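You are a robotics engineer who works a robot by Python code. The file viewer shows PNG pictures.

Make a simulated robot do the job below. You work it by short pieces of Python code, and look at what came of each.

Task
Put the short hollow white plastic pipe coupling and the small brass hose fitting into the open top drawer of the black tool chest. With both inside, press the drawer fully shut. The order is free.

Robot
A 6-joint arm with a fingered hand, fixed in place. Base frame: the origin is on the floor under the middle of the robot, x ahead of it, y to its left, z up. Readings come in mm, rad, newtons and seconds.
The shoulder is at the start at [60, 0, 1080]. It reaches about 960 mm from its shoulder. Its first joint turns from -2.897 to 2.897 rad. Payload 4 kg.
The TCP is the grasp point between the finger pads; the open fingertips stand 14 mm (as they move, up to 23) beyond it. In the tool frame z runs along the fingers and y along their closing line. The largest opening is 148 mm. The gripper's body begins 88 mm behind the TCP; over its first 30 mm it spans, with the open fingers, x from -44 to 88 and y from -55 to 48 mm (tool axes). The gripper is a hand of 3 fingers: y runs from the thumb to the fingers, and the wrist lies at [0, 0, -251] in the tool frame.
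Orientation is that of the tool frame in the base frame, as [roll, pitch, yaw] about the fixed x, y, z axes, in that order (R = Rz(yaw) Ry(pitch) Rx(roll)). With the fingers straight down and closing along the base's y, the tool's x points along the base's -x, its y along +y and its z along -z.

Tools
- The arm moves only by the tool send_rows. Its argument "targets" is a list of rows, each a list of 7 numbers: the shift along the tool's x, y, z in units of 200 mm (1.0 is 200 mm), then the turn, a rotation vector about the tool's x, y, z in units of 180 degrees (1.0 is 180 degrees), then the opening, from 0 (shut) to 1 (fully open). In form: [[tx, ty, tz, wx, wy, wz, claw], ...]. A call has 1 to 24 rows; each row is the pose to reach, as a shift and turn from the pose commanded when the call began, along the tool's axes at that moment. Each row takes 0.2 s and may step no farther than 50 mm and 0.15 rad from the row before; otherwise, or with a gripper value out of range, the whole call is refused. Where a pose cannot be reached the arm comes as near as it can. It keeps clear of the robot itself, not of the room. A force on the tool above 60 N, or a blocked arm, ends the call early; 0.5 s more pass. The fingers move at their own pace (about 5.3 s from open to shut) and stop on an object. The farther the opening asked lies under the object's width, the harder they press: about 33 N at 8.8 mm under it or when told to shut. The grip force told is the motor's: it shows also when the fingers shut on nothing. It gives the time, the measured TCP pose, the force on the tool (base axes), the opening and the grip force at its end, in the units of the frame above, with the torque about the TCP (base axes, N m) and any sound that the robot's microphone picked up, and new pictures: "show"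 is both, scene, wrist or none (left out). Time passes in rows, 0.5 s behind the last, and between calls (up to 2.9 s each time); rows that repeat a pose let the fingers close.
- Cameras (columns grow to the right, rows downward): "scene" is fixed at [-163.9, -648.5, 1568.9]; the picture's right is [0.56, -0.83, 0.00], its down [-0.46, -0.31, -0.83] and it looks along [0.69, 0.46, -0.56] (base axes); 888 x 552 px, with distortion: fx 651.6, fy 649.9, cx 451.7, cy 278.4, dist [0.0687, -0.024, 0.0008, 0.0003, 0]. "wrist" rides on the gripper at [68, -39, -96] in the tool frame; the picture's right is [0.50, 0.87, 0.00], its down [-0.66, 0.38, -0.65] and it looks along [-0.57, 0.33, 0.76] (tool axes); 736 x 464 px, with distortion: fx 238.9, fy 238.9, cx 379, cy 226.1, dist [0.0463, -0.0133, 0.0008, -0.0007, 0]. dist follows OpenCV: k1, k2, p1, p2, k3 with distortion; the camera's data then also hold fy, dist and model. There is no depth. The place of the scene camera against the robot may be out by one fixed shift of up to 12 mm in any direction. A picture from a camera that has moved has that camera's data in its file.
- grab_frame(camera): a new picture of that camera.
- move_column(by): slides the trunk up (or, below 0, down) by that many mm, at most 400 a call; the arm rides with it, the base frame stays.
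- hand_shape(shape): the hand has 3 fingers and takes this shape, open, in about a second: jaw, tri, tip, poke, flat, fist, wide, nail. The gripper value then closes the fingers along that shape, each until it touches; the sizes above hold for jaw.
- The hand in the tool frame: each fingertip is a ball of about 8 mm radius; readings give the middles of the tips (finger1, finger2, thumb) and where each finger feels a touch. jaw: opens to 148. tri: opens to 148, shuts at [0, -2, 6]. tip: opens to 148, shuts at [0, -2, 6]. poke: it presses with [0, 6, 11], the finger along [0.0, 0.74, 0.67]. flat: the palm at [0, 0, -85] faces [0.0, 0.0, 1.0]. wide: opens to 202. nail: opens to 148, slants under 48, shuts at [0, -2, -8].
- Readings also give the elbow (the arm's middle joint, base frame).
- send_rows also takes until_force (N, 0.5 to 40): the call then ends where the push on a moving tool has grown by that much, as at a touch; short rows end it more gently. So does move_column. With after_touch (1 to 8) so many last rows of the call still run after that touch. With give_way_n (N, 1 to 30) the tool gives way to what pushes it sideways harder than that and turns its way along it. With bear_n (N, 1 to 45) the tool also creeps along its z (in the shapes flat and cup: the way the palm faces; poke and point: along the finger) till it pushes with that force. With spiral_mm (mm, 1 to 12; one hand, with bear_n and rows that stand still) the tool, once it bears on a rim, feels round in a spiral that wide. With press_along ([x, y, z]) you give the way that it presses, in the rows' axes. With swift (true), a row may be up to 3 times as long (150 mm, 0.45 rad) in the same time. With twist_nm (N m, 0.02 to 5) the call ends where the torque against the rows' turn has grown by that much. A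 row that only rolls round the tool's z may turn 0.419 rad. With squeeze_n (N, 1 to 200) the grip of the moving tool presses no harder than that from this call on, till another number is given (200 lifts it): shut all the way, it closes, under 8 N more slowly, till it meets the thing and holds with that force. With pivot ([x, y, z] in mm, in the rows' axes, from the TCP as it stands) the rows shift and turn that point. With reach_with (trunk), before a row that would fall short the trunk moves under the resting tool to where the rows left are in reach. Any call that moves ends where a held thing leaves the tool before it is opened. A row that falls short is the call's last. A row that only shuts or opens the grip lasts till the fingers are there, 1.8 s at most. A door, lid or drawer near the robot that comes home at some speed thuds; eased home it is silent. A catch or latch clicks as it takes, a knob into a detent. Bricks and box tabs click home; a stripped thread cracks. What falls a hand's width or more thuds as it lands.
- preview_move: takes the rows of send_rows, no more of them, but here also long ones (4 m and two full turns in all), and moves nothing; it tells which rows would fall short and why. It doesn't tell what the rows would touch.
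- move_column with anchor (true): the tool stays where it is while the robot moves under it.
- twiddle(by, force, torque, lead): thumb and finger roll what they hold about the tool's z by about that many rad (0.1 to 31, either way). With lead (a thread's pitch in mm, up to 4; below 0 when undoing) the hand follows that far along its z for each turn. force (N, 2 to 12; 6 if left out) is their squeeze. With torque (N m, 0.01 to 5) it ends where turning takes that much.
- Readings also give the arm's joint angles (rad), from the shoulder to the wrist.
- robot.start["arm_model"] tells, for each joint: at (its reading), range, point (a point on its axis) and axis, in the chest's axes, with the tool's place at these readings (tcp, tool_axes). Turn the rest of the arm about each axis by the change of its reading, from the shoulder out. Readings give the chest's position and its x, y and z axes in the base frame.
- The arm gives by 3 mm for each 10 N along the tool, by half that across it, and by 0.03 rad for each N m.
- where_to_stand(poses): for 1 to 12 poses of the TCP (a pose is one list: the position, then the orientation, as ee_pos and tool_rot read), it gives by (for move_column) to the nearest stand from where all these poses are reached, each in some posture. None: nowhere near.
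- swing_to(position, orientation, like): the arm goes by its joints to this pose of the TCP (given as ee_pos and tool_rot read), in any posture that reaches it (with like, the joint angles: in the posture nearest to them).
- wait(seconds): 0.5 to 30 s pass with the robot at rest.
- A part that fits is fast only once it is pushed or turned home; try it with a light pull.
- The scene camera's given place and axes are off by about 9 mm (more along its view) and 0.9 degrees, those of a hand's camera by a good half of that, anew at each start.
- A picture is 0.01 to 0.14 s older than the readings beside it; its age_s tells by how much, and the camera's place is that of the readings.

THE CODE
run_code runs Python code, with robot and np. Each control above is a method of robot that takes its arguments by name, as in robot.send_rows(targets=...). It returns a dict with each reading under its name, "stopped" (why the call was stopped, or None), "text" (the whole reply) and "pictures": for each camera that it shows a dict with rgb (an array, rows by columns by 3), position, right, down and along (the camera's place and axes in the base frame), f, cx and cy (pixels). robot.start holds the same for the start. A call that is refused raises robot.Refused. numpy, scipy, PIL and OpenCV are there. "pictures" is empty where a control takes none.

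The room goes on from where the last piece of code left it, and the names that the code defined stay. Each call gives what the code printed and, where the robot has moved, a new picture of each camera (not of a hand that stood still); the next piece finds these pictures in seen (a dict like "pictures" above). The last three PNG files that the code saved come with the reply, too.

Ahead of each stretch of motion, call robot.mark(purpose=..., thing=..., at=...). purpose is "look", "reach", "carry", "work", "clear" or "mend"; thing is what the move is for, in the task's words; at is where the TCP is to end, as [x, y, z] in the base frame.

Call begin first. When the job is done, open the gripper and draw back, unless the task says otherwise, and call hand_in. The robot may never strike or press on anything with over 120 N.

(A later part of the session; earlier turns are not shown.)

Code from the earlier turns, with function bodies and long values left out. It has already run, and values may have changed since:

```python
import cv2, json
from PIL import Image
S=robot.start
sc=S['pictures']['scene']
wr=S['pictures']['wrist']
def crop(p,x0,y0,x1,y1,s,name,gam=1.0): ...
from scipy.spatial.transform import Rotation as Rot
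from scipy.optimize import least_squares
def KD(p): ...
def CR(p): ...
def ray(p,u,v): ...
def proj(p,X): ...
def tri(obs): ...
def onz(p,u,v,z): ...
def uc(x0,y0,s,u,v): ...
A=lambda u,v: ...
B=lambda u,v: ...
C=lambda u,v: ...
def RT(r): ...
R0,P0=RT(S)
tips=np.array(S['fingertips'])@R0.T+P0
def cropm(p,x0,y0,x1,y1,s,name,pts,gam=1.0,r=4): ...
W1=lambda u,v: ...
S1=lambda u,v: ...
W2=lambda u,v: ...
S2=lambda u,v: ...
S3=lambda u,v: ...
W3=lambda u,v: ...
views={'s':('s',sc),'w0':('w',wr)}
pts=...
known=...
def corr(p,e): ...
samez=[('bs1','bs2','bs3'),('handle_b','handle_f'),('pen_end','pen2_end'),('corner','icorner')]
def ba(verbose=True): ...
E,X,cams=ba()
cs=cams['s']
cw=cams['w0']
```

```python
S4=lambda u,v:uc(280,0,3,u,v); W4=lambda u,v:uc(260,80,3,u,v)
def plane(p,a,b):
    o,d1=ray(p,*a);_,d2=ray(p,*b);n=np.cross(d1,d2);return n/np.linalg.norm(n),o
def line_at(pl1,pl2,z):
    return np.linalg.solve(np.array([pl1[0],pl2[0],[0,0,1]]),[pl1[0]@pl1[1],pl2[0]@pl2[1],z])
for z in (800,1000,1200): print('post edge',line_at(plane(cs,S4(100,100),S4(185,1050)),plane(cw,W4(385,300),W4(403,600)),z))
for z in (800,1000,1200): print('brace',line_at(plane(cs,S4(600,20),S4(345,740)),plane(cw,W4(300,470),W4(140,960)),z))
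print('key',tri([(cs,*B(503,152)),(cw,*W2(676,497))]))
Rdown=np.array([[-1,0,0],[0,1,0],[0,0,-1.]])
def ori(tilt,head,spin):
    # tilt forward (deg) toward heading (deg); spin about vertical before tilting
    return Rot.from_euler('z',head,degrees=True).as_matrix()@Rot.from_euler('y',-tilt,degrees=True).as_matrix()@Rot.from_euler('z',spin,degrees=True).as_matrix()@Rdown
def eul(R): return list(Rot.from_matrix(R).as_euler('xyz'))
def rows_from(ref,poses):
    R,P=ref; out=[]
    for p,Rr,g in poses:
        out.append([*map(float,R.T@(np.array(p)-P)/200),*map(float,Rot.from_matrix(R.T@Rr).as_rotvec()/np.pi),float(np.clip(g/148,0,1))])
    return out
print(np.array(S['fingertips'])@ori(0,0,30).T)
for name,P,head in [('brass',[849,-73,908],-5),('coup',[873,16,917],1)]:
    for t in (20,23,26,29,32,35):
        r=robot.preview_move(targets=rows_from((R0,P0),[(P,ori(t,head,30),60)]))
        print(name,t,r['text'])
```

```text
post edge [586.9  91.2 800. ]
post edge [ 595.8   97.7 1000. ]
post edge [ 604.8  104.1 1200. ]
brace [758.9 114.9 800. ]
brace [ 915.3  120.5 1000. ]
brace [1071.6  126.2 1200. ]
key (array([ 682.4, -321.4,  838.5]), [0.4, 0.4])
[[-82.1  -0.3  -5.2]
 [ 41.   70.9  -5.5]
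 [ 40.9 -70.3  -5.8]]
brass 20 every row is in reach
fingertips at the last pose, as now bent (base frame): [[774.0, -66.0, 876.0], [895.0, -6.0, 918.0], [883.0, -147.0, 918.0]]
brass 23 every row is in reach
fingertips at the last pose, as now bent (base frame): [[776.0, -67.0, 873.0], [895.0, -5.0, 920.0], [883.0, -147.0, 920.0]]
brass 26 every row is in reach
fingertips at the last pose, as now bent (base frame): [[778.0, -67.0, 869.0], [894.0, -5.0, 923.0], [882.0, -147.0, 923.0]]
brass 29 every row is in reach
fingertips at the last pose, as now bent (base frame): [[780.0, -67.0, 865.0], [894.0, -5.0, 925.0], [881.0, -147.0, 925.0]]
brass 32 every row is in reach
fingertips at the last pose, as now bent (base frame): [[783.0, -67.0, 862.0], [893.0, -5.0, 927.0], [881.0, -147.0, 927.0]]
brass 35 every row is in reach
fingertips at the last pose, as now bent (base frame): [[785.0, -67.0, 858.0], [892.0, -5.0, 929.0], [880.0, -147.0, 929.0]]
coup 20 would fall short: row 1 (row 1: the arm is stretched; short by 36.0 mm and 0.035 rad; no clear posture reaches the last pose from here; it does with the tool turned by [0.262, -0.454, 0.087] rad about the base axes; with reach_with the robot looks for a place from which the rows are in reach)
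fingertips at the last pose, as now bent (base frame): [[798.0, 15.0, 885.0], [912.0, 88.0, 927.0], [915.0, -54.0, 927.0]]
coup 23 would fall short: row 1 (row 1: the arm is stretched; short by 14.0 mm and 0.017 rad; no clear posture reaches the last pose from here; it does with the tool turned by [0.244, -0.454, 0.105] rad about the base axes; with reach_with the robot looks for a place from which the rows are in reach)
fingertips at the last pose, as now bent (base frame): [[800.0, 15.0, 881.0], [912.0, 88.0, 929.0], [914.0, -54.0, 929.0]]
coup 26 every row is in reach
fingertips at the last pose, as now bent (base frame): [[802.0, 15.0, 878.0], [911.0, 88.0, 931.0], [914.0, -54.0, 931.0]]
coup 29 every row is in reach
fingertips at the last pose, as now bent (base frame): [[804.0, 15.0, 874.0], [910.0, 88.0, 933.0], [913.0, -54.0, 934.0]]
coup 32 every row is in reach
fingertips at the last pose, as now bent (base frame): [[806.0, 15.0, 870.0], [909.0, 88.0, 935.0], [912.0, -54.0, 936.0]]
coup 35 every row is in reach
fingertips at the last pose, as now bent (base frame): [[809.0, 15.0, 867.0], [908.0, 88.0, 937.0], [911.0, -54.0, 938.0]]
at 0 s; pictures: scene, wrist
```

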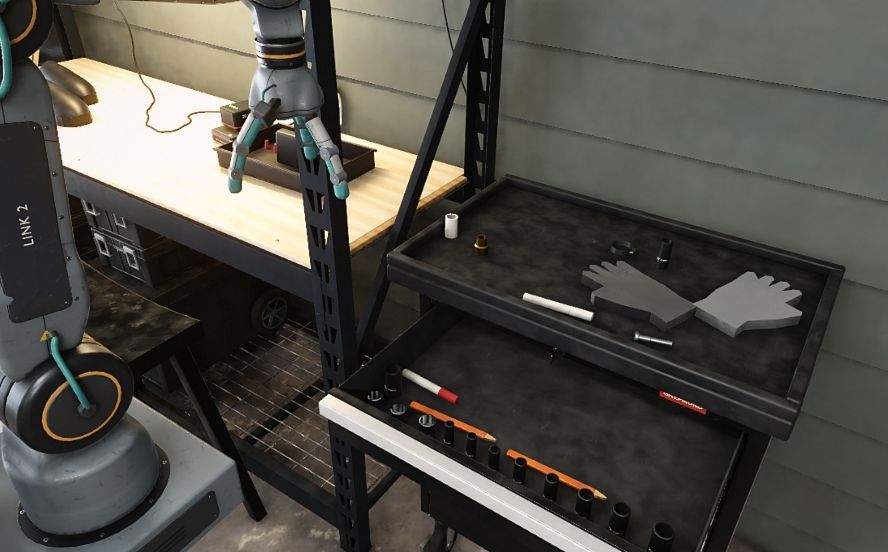

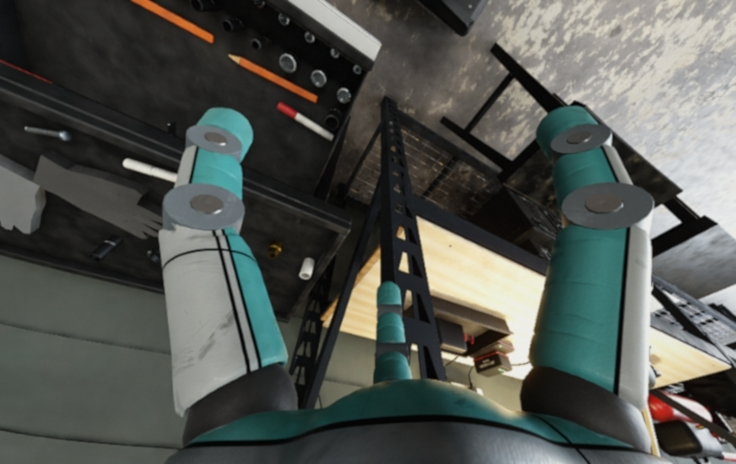

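```python
from scipy.spatial.transform import Slerp
from math import comb
def ease(t): return t*t*(3-2*t)
def bez(cp,n=400):
    cp=np.array(cp,float);k=len(cp)-1;t=np.linspace(0,1,n)[:,None]
    return sum(comb(k,i)*t**i*(1-t)**(k-i)*cp[i] for i in range(k+1))
def path(cp,Ra,Rb,n,g,rs=(0,1)):
    c=bez(cp); s=np.r_[0,np.cumsum(np.linalg.norm(np.diff(c,axis=0),axis=1))]; s=s/max(s[-1],1e-9)
    sl=Slerp([0,1],Rot.from_matrix([Ra,Rb])); out=[]
    for i in range(1,n+1):
        e=ease(i/n); p=np.array([np.interp(e,s,c[:,j]) for j in range(3)])
        er=ease(np.clip((i/n-rs[0])/(rs[1]-rs[0]),0,1))
        out.append((p,sl(er).as_matrix(),g(i/n) if callable(g) else g))
    return out
last=S
def go(poses,ref=None,**kw):
    global last,cmd
    last=robot.send_rows(targets=rows_from(ref or RT(last),poses),**kw); cmd=(poses[-1][1],np.array(poses[-1][0],float)); print(last['text']); return last
Rb=ori(21,-5,30); Gb=np.array([849,-73,915.])
pre=Gb-Rb[:,2]*75
ps=path([P0,P0+[200,-50,-30],pre-Rb[:,2]*90,pre],R0,Rb,17,58)
pv=robot.preview_move(targets=rows_from((R0,P0),ps)); print(pv['text'])
if 'every row' in pv['text']:
    robot.mark(purpose='reach',thing='small brass hose fitting',at=list(Gb))
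    go(ps)
```

```text
every row is in reach
fingertips at the last pose, as now bent (base frame): [[748.0, -64.0, 952.0], [869.0, -3.0, 996.0], [856.0, -145.0, 996.0]]
clock: 4.7
ee_pos: [821.6, -69.7, 987.1]
tool_rot: [-2.953, 0.315, -2.674]
force: [-0.5, -0.2, -0.5]
torque: [-0.02, 0.01, 0.0]
finger_gap: 56.6
grip_force: 0.0
shape: jaw
fingertips: [[31.8, 18.4, 5.4], [-31.8, 17.8, 6.2], [0.9, -37.0, 6.2]]
joint angles: [0.093, 1.061, 0.0, 0.679, -0.332, 1.216, -2.438]
elbow: [419.4, -35.5, 1238.1]
joints allow a turn about the tool's z of: [5.411, -0.524]
trunk travel left (down, up): [-511.0, 79.0]
chest position: [1.7, 0.0, 1078.4]
chest axes: [[1.0, 0.0, -0.001], [0.0, 1.0, -0.0003], [0.001, 0.0003, 1.0]]
at 5 s; pictures: scene, wrist
```

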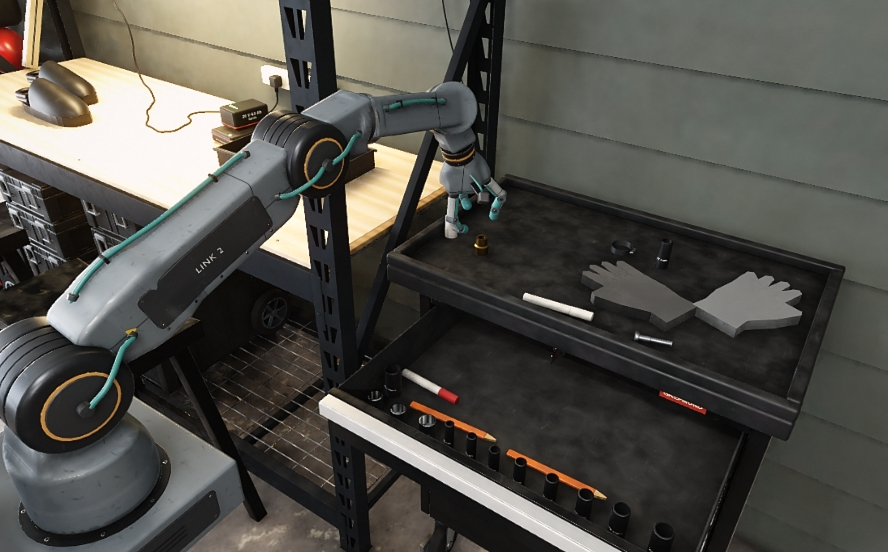

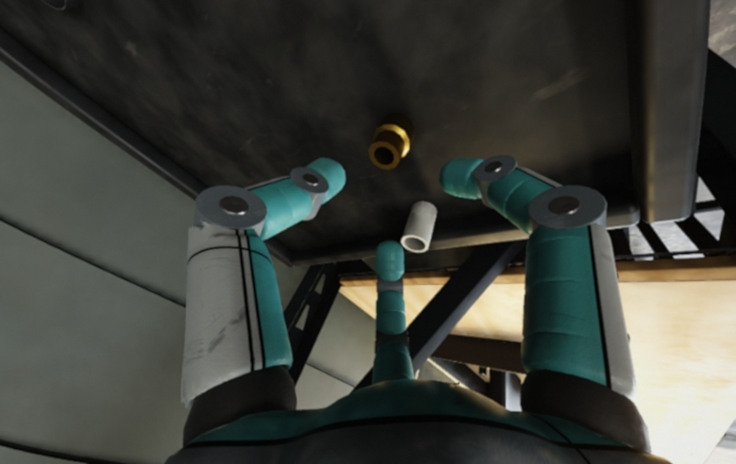

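```python
w1=seen['wrist']; s1=seen['scene']; r1=last
R1,P1=RT(r1); tips1=np.array(r1['fingertips'])@R1.T+P1
print(R1.T@(w1['position']-P1), R0.T@(wr['position']-P0))
cw1=corr(w1,E['w'])
cropm(cw1,290,100,500,290,5,'a.png',proj(cw1,np.vstack([tips1,X['coup_top'],X['brass_top']])),0.7)
cropm(s1,420,160,530,270,9,'b.png',proj(cs,tips1),0.7)
crop(w1,0,0,736,300,2,'c.png',0.6)
```

```text
[ 66.3 -39.3 -95.9] [ 66.8 -38.1 -98.6]
at 5 s; pictures: a.png, b.png, c.png
```

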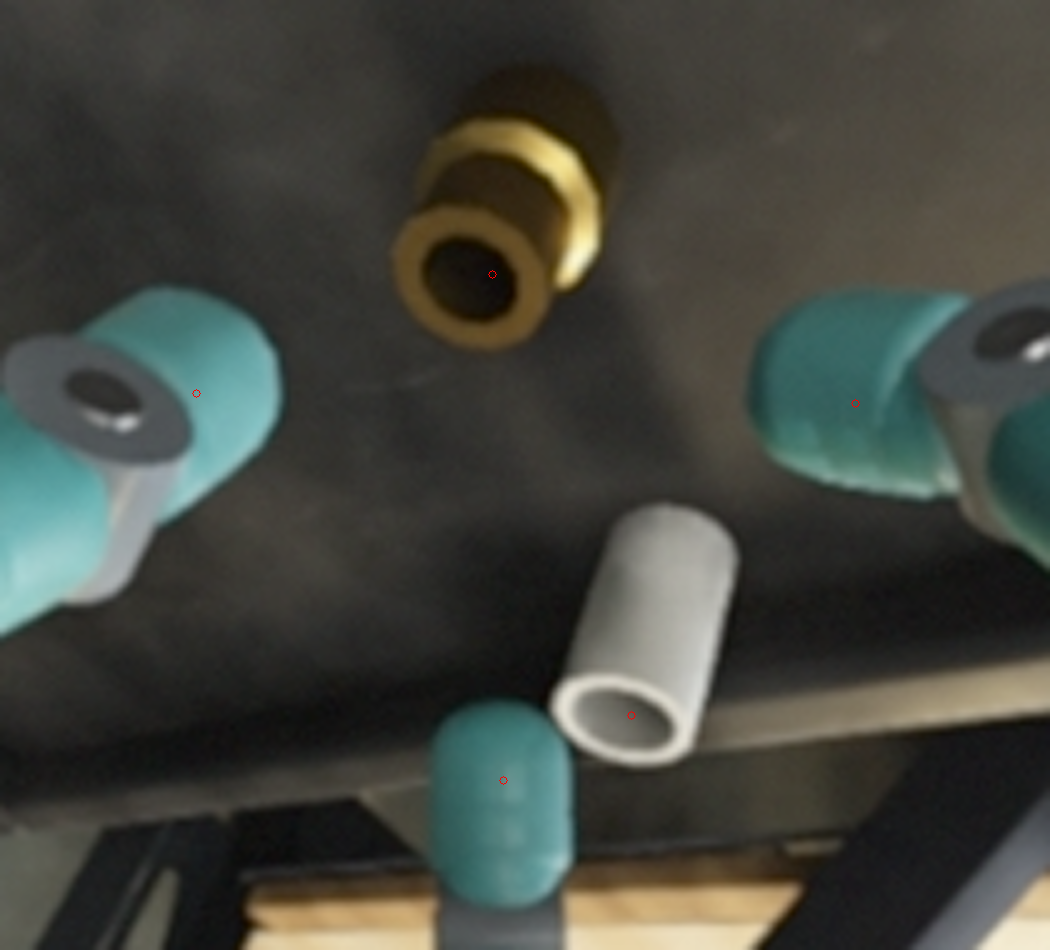

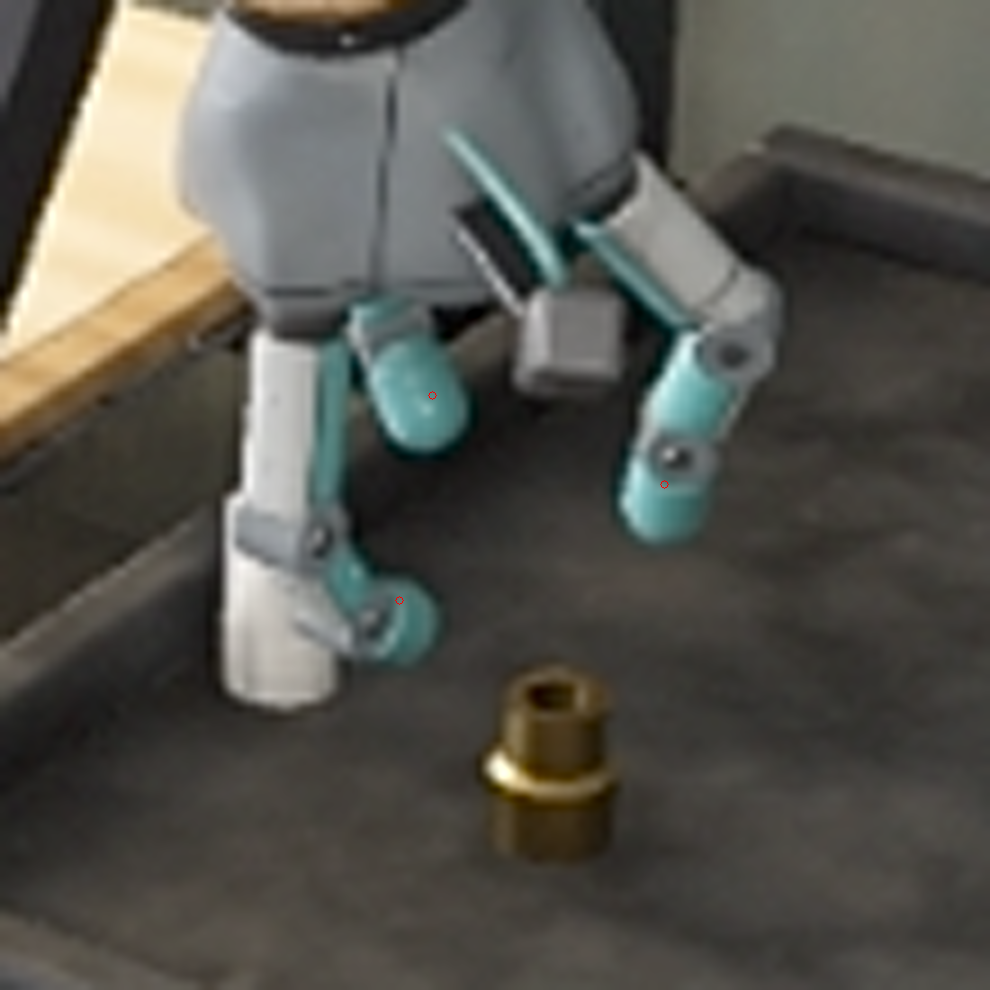

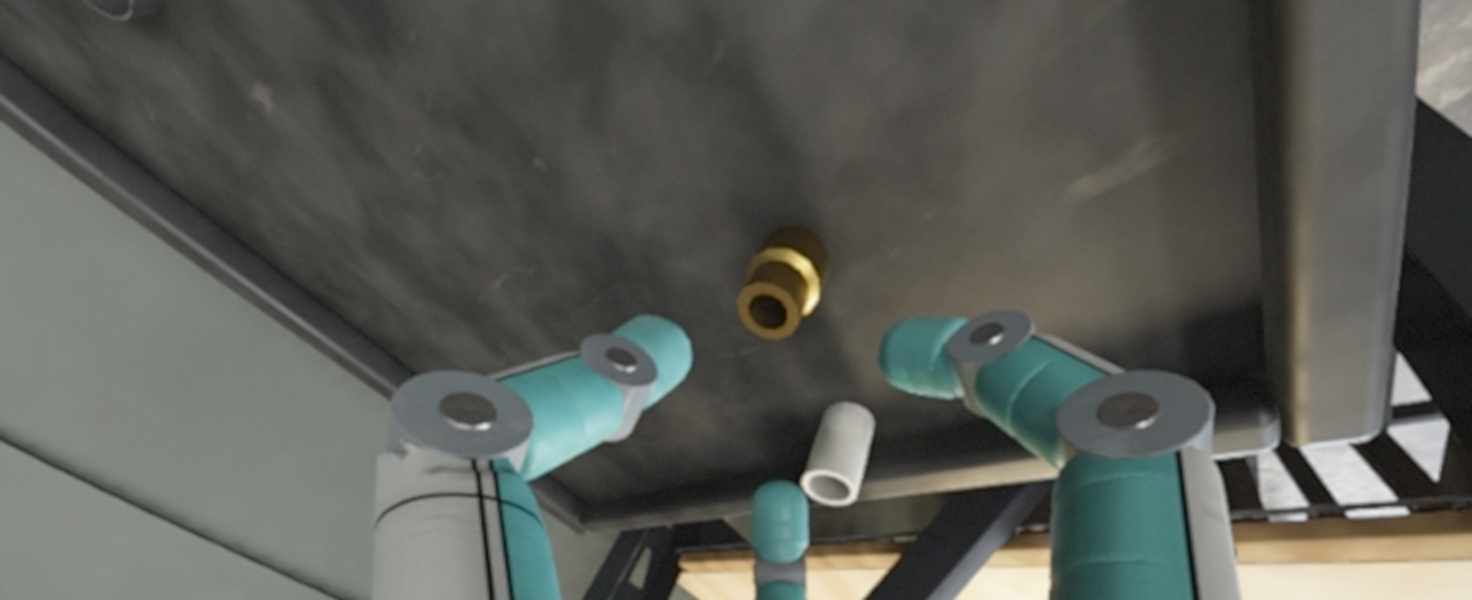

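```python
Wa=lambda u,v:uc(290,100,5,u,v); Sa=lambda u,v:uc(420,160,9,u,v); Wc=lambda u,v:uc(0,0,2,u,v); Sz=lambda u,v:uc(430,200,14,u,v)
views['w1']=('w',w1)
pts['coup_top']['w1']=Wa(622,720); pts['brass_top']['w1']=Wa(471,279)
pts['coup_top']['s']=Sz(304,234); pts['brass_top']['s']=Sz(725,519)
pts['BL']={'s':Sa(773,128),'w1':Wc(583,534)}
pts['spot']={'s':A(857,325),'w1':Wc(262,96)}
pts['corner']['w1']=Wc(1385,432)
known+=[('s',tips1[0],Sa(397,619),0.8),('s',tips1[1],Sa(426,408),0.6),('s',tips1[2],Sa(661,503),0.6),
 ('w1',tips1[0],Wa(843,385),2.),('w1',tips1[1],Wa(502,772),1.),('w1',tips1[2],Wa(190,380),2.)]
samez.append(('corner','BL'))
E,X,cams=ba(); cs=cams['s']; cw1=cams['w1']
def circ(c,r,n=24):
    a=np.linspace(0,2*np.pi,n,endpoint=False); return np.array(c)+np.c_[r*np.cos(a),r*np.sin(a),0*a]
bt=X['brass_top']; ct=X['coup_top']
M=np.vstack([circ(bt,10.7),circ(bt-[0,0,20],14),circ(bt-[0,0,37],14),circ(ct,13.7),circ(ct-[0,0,46],13.7)])
cropm(cw1,340,100,470,270,6,'a.png',proj(cw1,M),0.6,2)
cropm(cs,430,200,510,270,12,'b.png',proj(cs,M),0.7,2)
```

```text
cost 19.97575465790723
s [ 4.2 -7.2 -3. ] [-13.2 -18.6  14. ]
w [-5.4 -0.1 -0.8] [ 9.7  7.  -1.6]
coup_top [872.2  14.9 933.8] [2. 2. 2.] [0.2, 0.3, 0.1]
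brass_top [849.2 -74.1 923. ] [2.  1.3 2.5] [0.4, 0.9, 0.1]
corner [698.2  53.  910.1] [1.  1.4 1.3] [0.7, 1.0, 0.1]
icorner [714.8  36.3 912.9] [3.  2.2 2.7] [0.7, 0.9]
sock1 [503.2 -67.  749.7] [1.7 2.  3.2] [0.0, 0.0]
sock2 [ 500.2 -122.1  750.3] [1.6 1.9 3.1] [0.2, 0.2]
sock3 [ 506.  -180.8  750.5] [1.6 1.9 3. ] [0.0, 0.0]
bs1 [ 500.5 -229.8  776. ] [1.5 1.8 2.8] [0.1, 0.1]
bs2 [ 498.5 -275.1  775.8] [1.6 1.8 2.9] [0.1, 0.1]
bs3 [ 494.6 -320.2  776.1] [1.6 1.9 2.9] [0.4, 0.4]
bsbig [554.6 -69.2 776.6] [2.  1.9 3.2] [0.3, 0.4]
pen_tip [ 559.5 -290.5  721.8] [1.9 1.9 3.2] [0.2, 0.3]
pen_end [ 548.4 -114.7  720. ] [1.8 2.  3.2] [0.1, 0.1]
pen2_end [ 549.9 -318.6  719.7] [1.9 2.  3.2] [0.1, 0.2]
mark_mid [ 600.9 -144.9  725.9] [2.2 1.9 3.4] [0.3, 0.4]
mark_red [ 598.1 -182.9  727.4] [2.1 1.9 3.3] [0.2, 0.3]
handle_b [414.1 -43.6 810.8] [1.2 1.8 2.7] [0.1, 0.1]
handle_f [391.  -43.2 809.9] [1.2 1.9 2.7] [0.1, 0.1]
bolt_head [ 754.1 -440.8  893.9] [2.8 1.5 2.9] [0.1, 0.1]
bolt_end [ 770.6 -495.8  894.5] [2.9 1.7 3. ] [0.3, 0.3]
chalk_end [ 758.8 -358.3  898.6] [2.7 1.4 2.7] [0.4, 0.4]
chalk_mid [ 754.6 -318.2  897.5] [2.6 1.3 2.6] [0.2, 0.2]
glove_c [ 805.2 -473.4  906.1] [3.1 1.6 2.9] [0.1, 0.1]
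glove_n [ 850.4 -340.4  905.1] [3.2 1.3 2.8] [0.3, 0.3]
tsock [1008.5 -399.   948.3] [4.1 1.4 2.9] [0.0, 0.0]
label [ 716.4 -504.8  824.2] [2.8 1.9 3.3] [0.5, 0.5]
BL [1179.5   56.6  909.3] [7.5 3.9 3. ] [0.3, 0.2]
spot [1029.3 -247.4  886.7] [2.7 1.2 2.1] [0.4, 0.2]
s [-0.5  0.4]
s [ 0.1 -0. ]
s [-0.  -0.1]
w0 [-0.7 -2.9]
w0 [-1.4  0.4]
w0 [ 2.8 -1.5]
s [-0.3 -0.7]
s [0.3 0.1]
s [-0.1 -0.5]
w1 [1.5 1.4]
w1 [-0.4 -0.4]
w1 [0.3 0.3]
at 5 s; pictures: a.png, b.png
```

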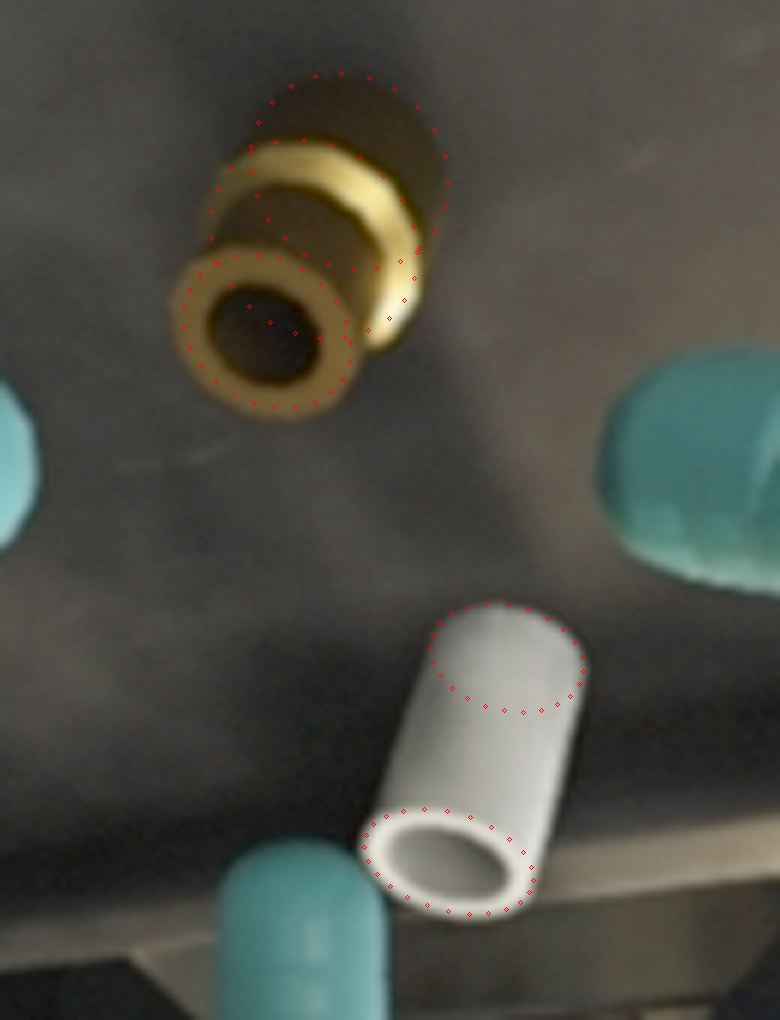

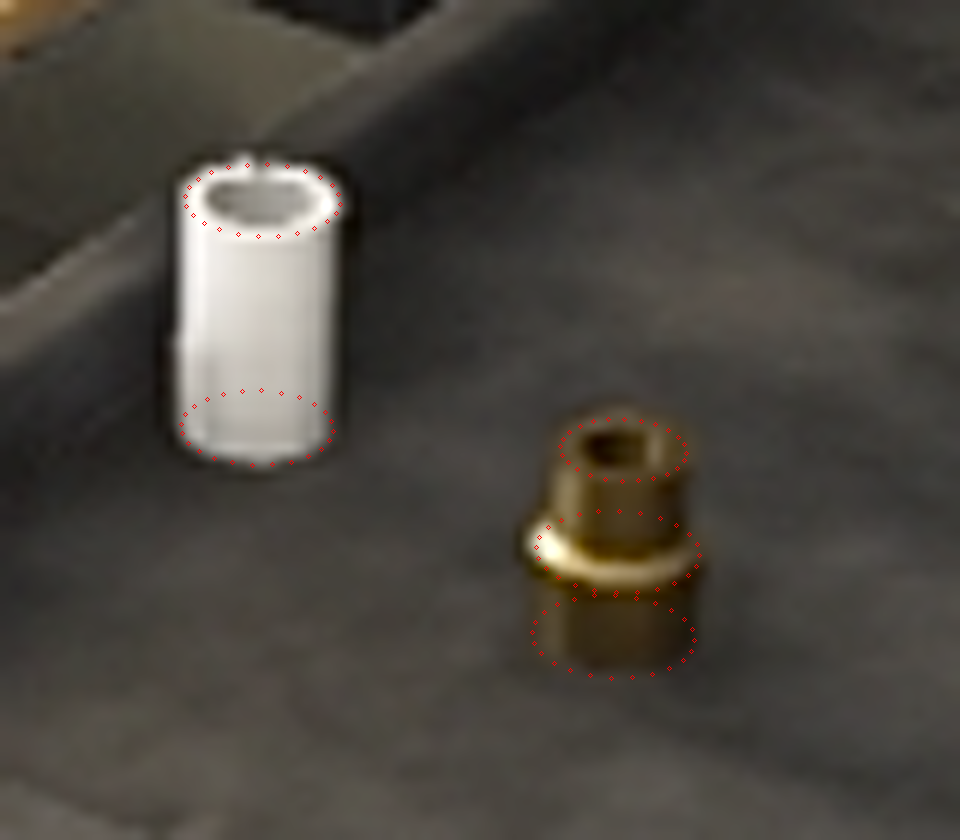

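```python
Rb=ori(20,-5,30); Gb=np.array([846.6,-73.9,910])-6*Rb[:,2]
ps=path([P1,Gb],R1,Rb,7,49)
pv=robot.preview_move(targets=rows_from((R1,P1),ps)); print(pv['text'],Gb)
if 'every row' in pv['text']:
    robot.mark(purpose='reach',thing='small brass hose fitting',at=list(Gb))
    go(ps,show='both')
    def tipsof(r):
        R,P=RT(r); return np.array(r['fingertips'])@R.T+P
    print(tipsof(last))
    w2=last['pictures']['wrist']; s2=last['pictures']['scene']; r2=last
    cropm(w2,280,130,510,330,4,'a.png',proj(corr(w2,E['w']),np.vstack([tipsof(last),M])),0.7,2)
    cropm(s2,430,190,530,280,10,'b.png',proj(cs,tipsof(last)),0.7)
```

```text
every row is in reach
fingertips at the last pose, as now bent (base frame): [[813.0, -72.0, 897.0], [867.0, -45.0, 916.0], [862.0, -108.0, 916.0]] [844.6 -73.7 915.6]
clock: 6.6
ee_pos: [845.6, -75.7, 916.7]
tool_rot: [-2.96, 0.301, -2.675]
force: [0.1, -0.1, 0.3]
torque: [-0.01, -0.05, -0.01]
finger_gap: 48.2
grip_force: 0.0
shape: jaw
fingertips: [[27.8, 15.6, 6.3], [-27.8, 16.7, 6.0], [0.0, -32.2, 6.0]]
joint angles: [0.096, 1.286, 0.0, 0.408, -0.358, 1.292, -2.466]
elbow: [445.8, -35.9, 1153.6]
joints allow a turn about the tool's z of: [5.411, -0.524]
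trunk travel left (down, up): [-511.0, 79.0]
chest position: [1.8, 0.0, 1078.4]
chest axes: [[1.0, 0.0, -0.0012], [0.0, 1.0, -0.0002], [0.0012, 0.0002, 1.0]]
[[ 817.9  -73.8  899.8]
 [ 864.8  -48.9  916.4]
 [ 860.4 -104.9  916.6]]
at 7 s; pictures: scene, wrist, a.png, b.png
```

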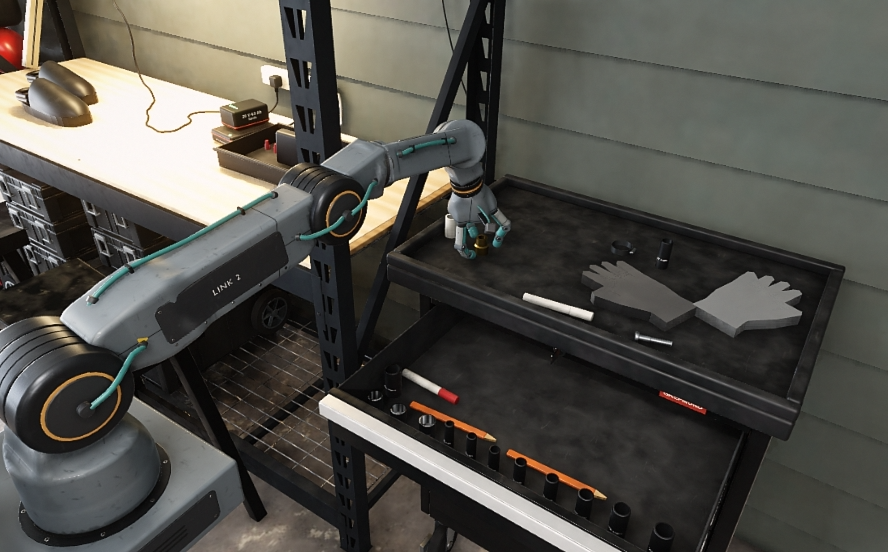

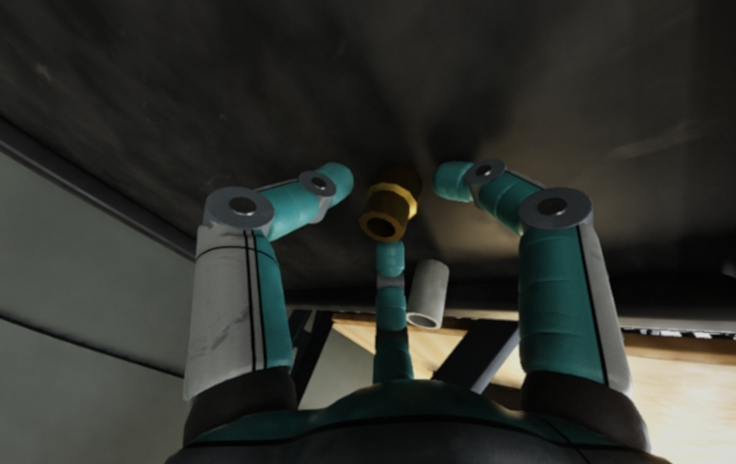

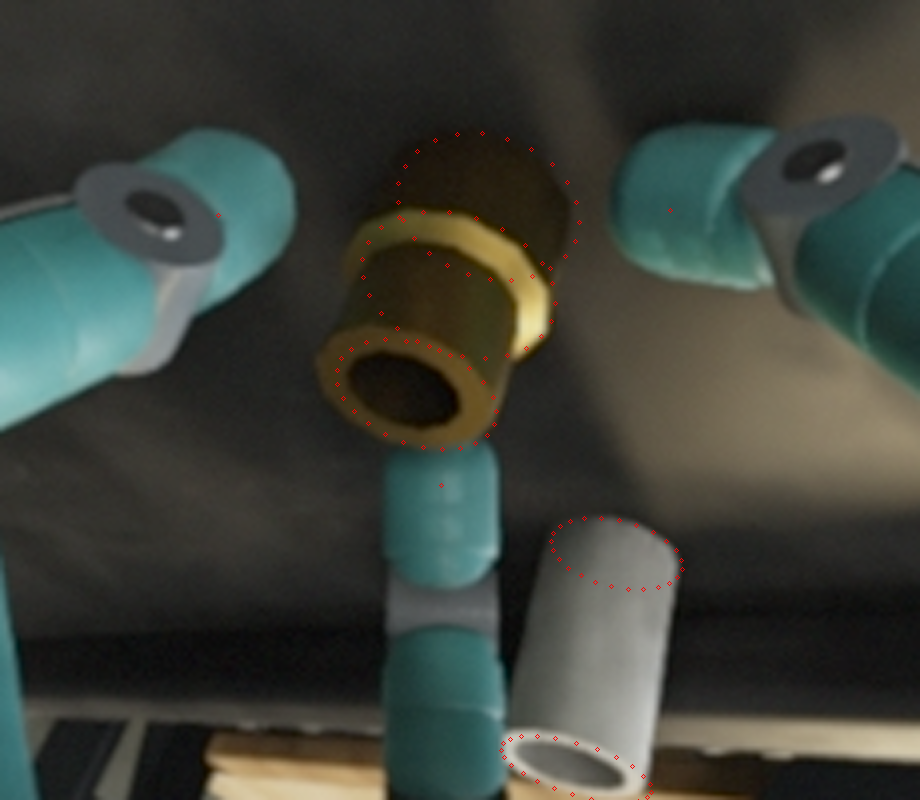

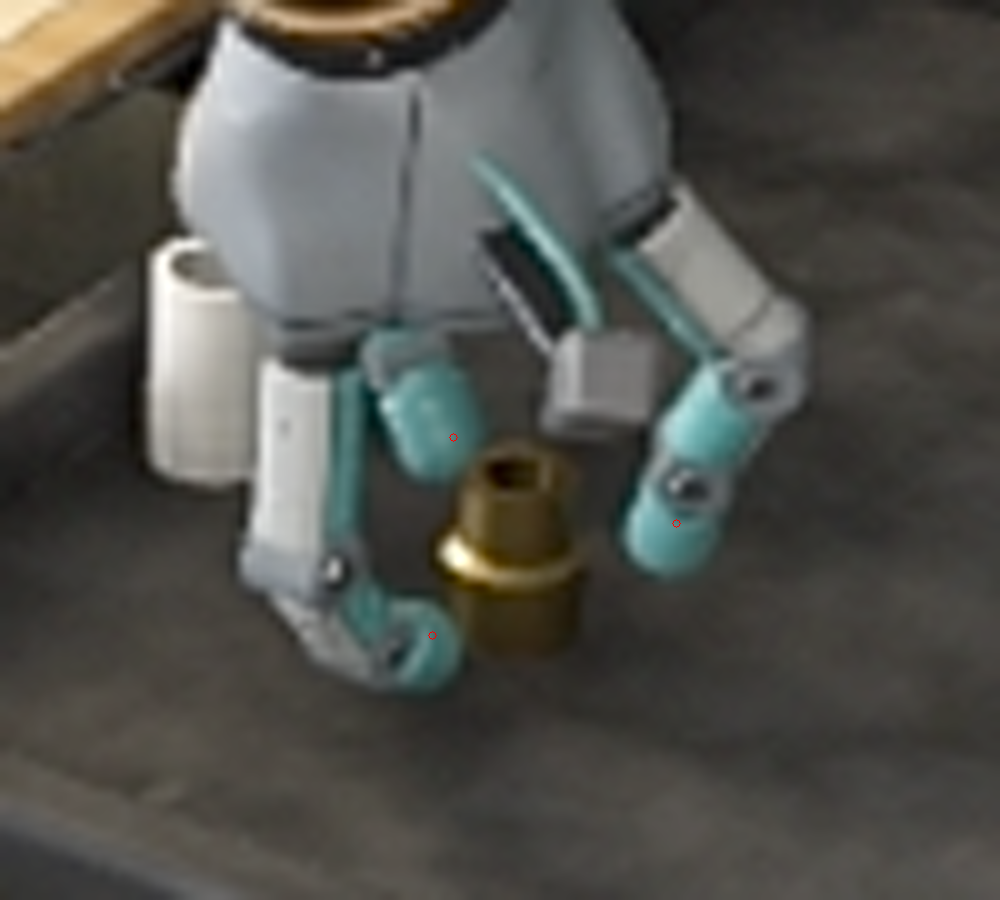

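```python
robot.mark(purpose='reach',thing='small brass hose fitting',at=list(Gb))
last=robot.send_rows(targets=[[0,0,0,0,0,0,0]],squeeze_n=14,show='both'); print(last['text']); print(tipsof(last))
r3=last; w3=last['pictures']['wrist']; s3=last['pictures']['scene']
crop(w3,280,130,510,330,4,'a.png',0.7); crop(s3,430,190,530,280,8,'b.png',0.7)
```

```text
clock: 8.2
ee_pos: [845.5, -75.8, 916.6]
tool_rot: [-2.96, 0.301, -2.675]
force: [-0.8, -0.1, -0.3]
mean force: [-0.17, -0.25, -0.03]
torque: [-0.03, -0.01, 0.02]
finger_gap: 25.0
grip_force: 10.1
shape: jaw
fingertips: [[16.3, 9.2, 5.0], [-16.0, 10.4, 6.3], [-0.1, -20.5, 5.1]]
touch: [[11.4, 7.0, 6.0], [-12.7, 5.6, 6.8], [-1.4, -15.3, 5.1]]
joint angles: [0.096, 1.285, 0.0, 0.41, -0.358, 1.29, -2.466]
elbow: [445.8, -35.9, 1153.6]
joints allow a turn about the tool's z of: [5.411, -0.524]
trunk travel left (down, up): [-511.0, 79.0]
chest position: [1.8, -0.1, 1078.3]
chest axes: [[1.0, 0.0, -0.0011], [0.0, 1.0, -0.0002], [0.0011, 0.0002, 1.0]]
[[829.7 -74.7 905.5]
 [857.2 -59.7 913.6]
 [855.4 -94.4 915.4]]
at 8 s; pictures: scene, wrist, a.png, b.png
```

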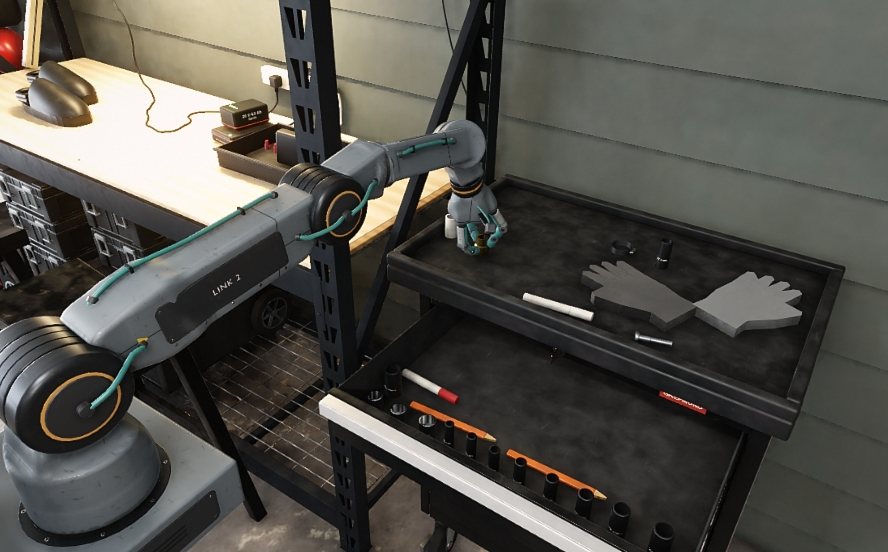

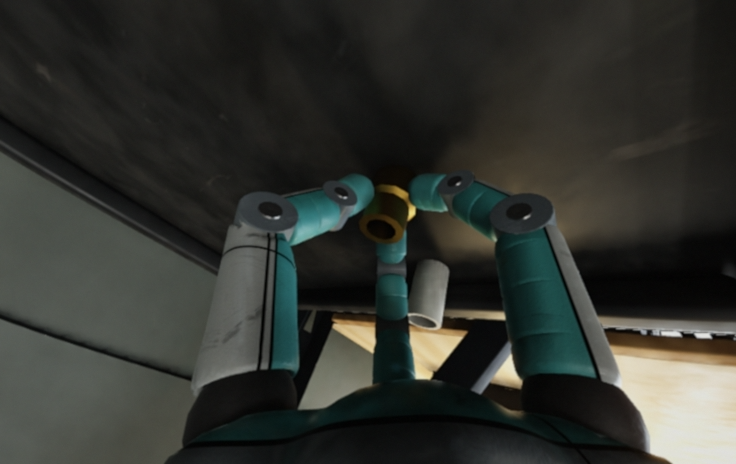

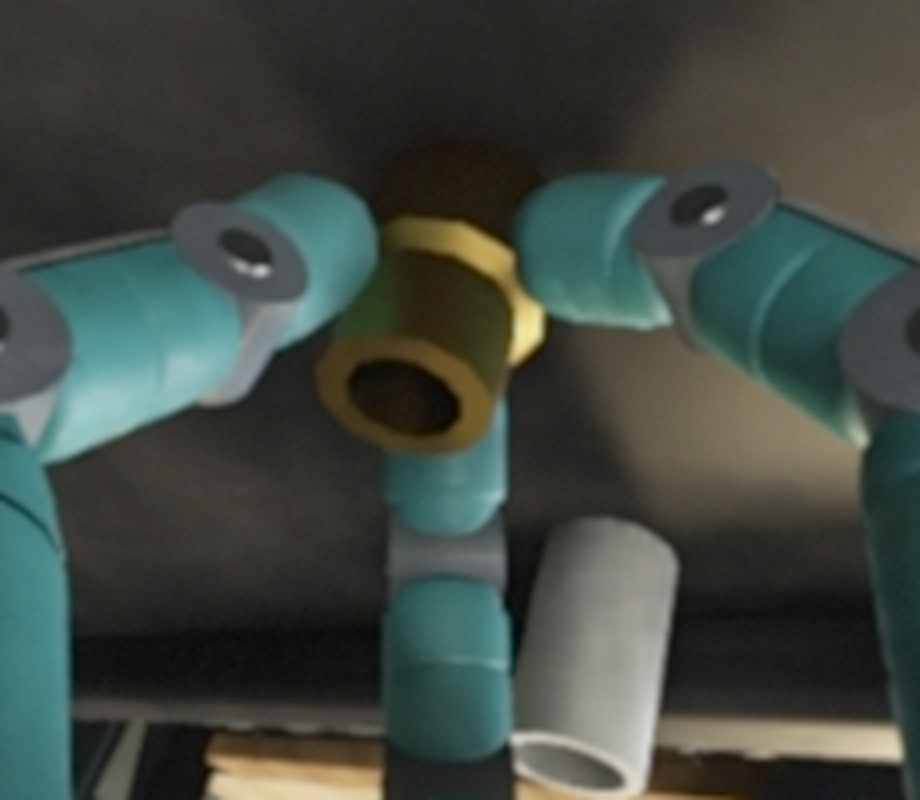

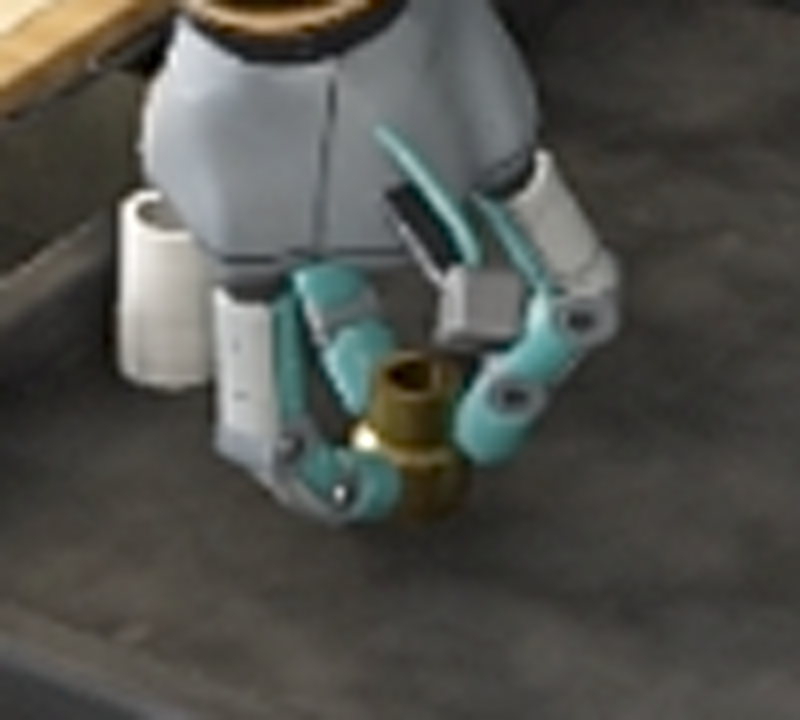

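```python
Rc,Pc=RT(last); Rgb,Pgb=Rc.copy(),Pc.copy()
Db=np.array([622,-345,745.])
robot.mark(purpose='carry',thing='small brass hose fitting',at=list(Db))
ps=path([Pc,Pc+[-4,0,40],Pc+[-35,-15,65]],Rc,Rc,7,0)
go(ps,show='both')
w4=last['pictures']['wrist']; s4=last['pictures']['scene']
crop(w4,280,130,510,330,4,'a.png',0.7); crop(s4,430,160,530,250,8,'b.png',0.7)
```

```text
clock: 10.0
ee_pos: [811.1, -90.0, 981.2]
tool_rot: [-2.958, 0.303, -2.676]
force: [-0.3, 0.0, -0.2]
torque: [-0.02, -0.02, 0.02]
finger_gap: 25.0
grip_force: 9.6
shape: jaw
fingertips: [[16.3, 9.2, 5.0], [-15.8, 9.1, 6.1], [-0.1, -20.5, 5.1]]
touch: [[10.5, 7.5, 7.6], [-12.8, 5.2, 6.8], [-1.1, -15.0, 5.0]]
joint angles: [0.124, 1.033, 0.0, 0.757, -0.305, 1.175, -2.461]
elbow: [414.2, -44.6, 1248.4]
joints allow a turn about the tool's z of: [5.411, -0.524]
trunk travel left (down, up): [-511.0, 79.0]
chest position: [1.7, -0.1, 1078.3]
chest axes: [[1.0, 0.0, -0.001], [0.0, 1.0, -0.0002], [0.001, 0.0002, 1.0]]
at 10 s; pictures: scene, wrist, a.png, b.png
```

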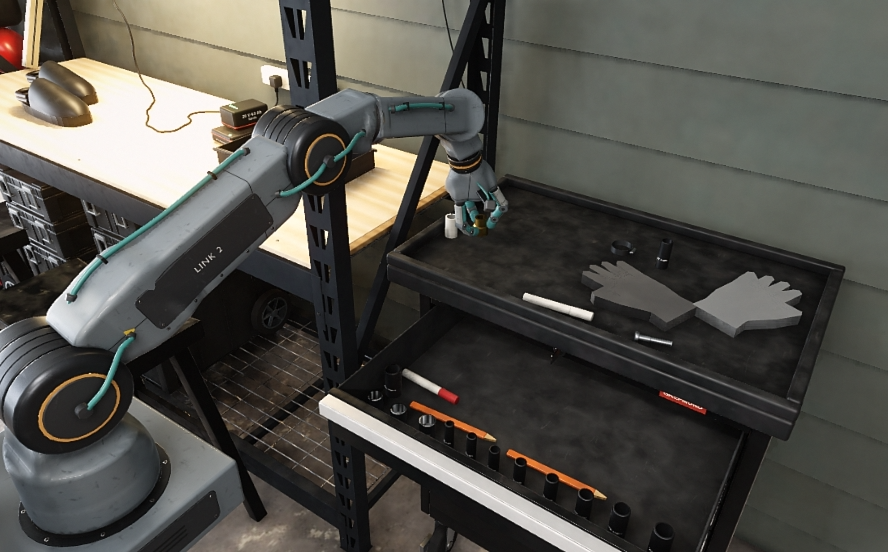

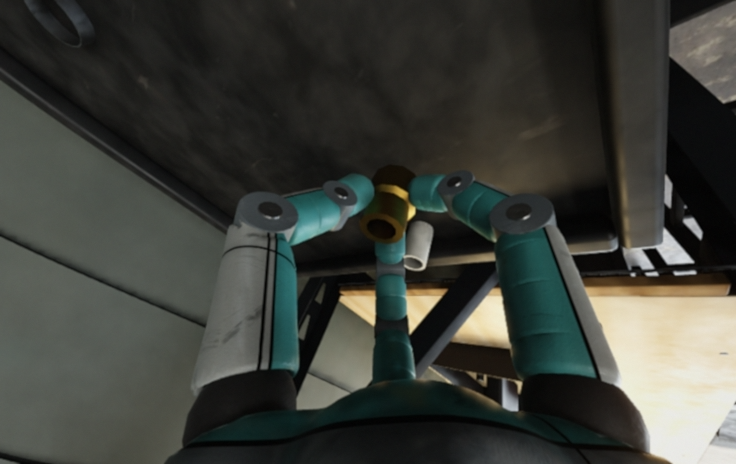

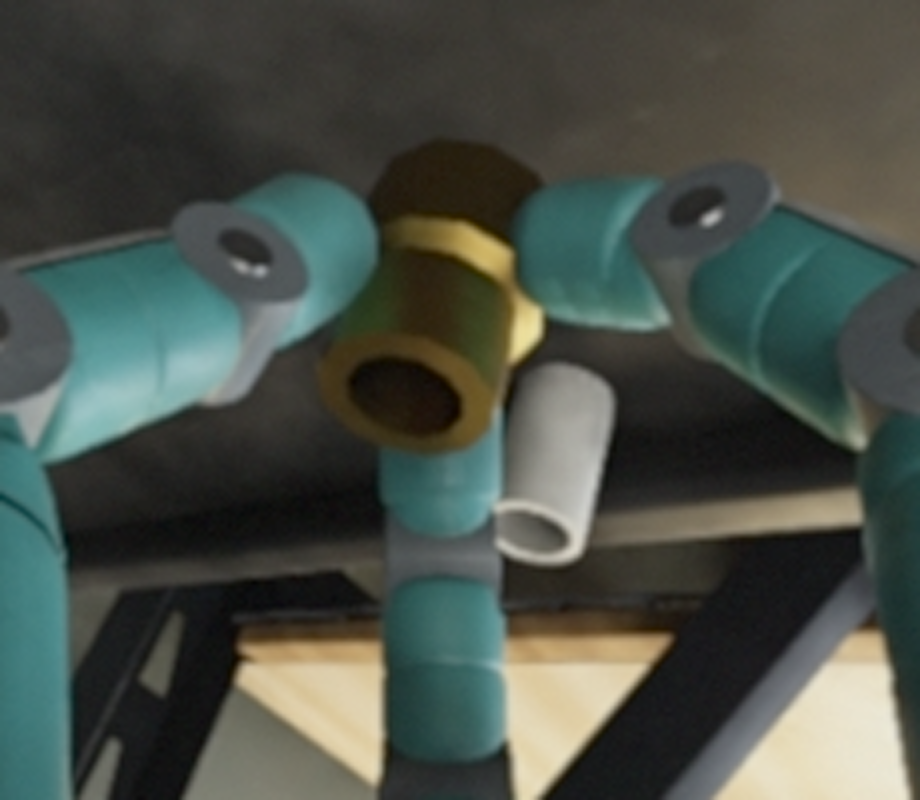

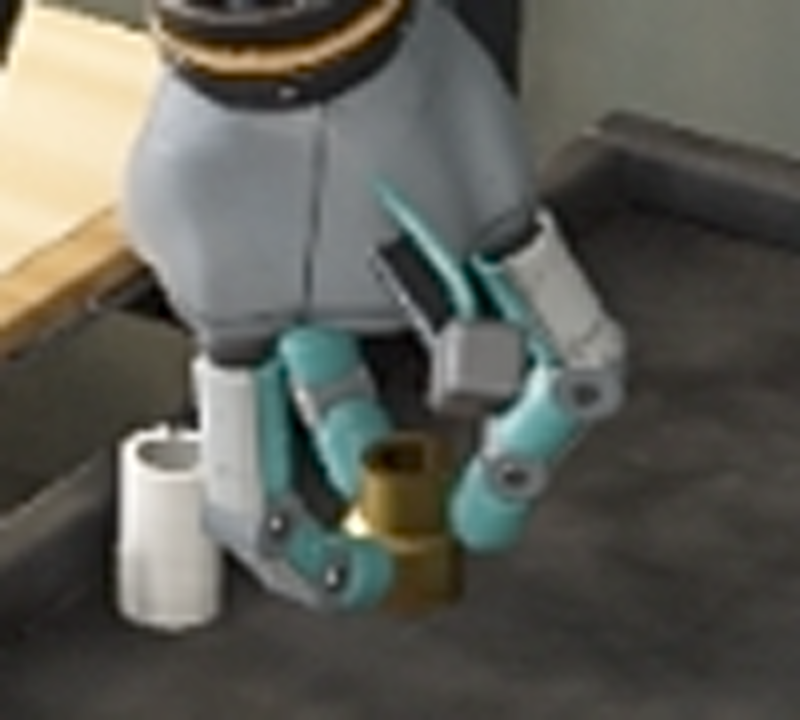

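```python
def hand_spheres(gap,held=None):
    sp=[];rt=gap/2+8
    for a in (30,150,270):
        u=np.array([np.cos(np.radians(a)),np.sin(np.radians(a)),0])
        sp+=[(u*rt+[0,0,6],9),(u*(rt+12)+[0,0,-4],10),(u*(rt*0.6+38)+[0,0,-32],13),(u*42+[0,0,-60],13)]
    sp+=[(np.array([0,0,-110.]),58),(np.array([72,-41,-102.]),22),(np.array([0,0,-170.]),42),(np.array([0,0,-251.]),60)]
    if held is not None: sp.append(held)
    return sp
boxes={'top':([696,-696,848],[1180,56,911]),'key':([680,-335,818],[720,-308,848]),'dfront':([388,-645,710],[433,-42,811]),'socks':([433,-645,710],[520,-42,779]),
'pens':([535,-520,710],[568,-105,724]),'marker':([588,-186,710],[612,-45,734]),'post':([585,88,0],[650,180,2000]),'rack':([585,105,0],[1250,200,2000])}
def clear(ps,held=None,bx=None):
    out={}
    for n,(lo,hi) in (bx or boxes).items():
        m=1e9
        for p,R,g in ps:
            for c,r in hand_spheres(max(g,26) if held is not None else g,held):
                q=R@c+p; m=min(m,np.linalg.norm(np.maximum(0,np.maximum(np.array(lo)-q,q-np.array(hi))))-r)
        out[n]=round(m)
    return out
Rz=lambda a:Rot.from_euler('z',a,degrees=True).as_matrix()
Rc,Pc=RT(last); Rd=Rz(-23)@Rgb
hov=Db+[0,0,20]
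ps=path([Pc,[660,-200,1005],[595,-345,990],hov],Rc,Rd,20,0)
cl=clear(ps,(np.array([3,2,18.]),20)); print(cl)
pv=robot.preview_move(targets=rows_from((Rc,Pc),ps)); print(pv['text'])
if 'every row' in pv['text'] and min(cl.values())>=18:
    go(ps,show='both')
    w5=last['pictures']['wrist']; s5=last['pictures']['scene']; r5=last
```

```text
{'top': 32, 'key': 15, 'dfront': 75, 'socks': 37, 'pens': 32, 'marker': 127, 'post': 126, 'rack': 129}
every row is in reach
fingertips at the last pose, as now bent (base frame): [[606.0, -337.0, 754.0], [637.0, -335.0, 762.0], [622.0, -365.0, 764.0]]
at 10 s; pictures: scene, wrist
```

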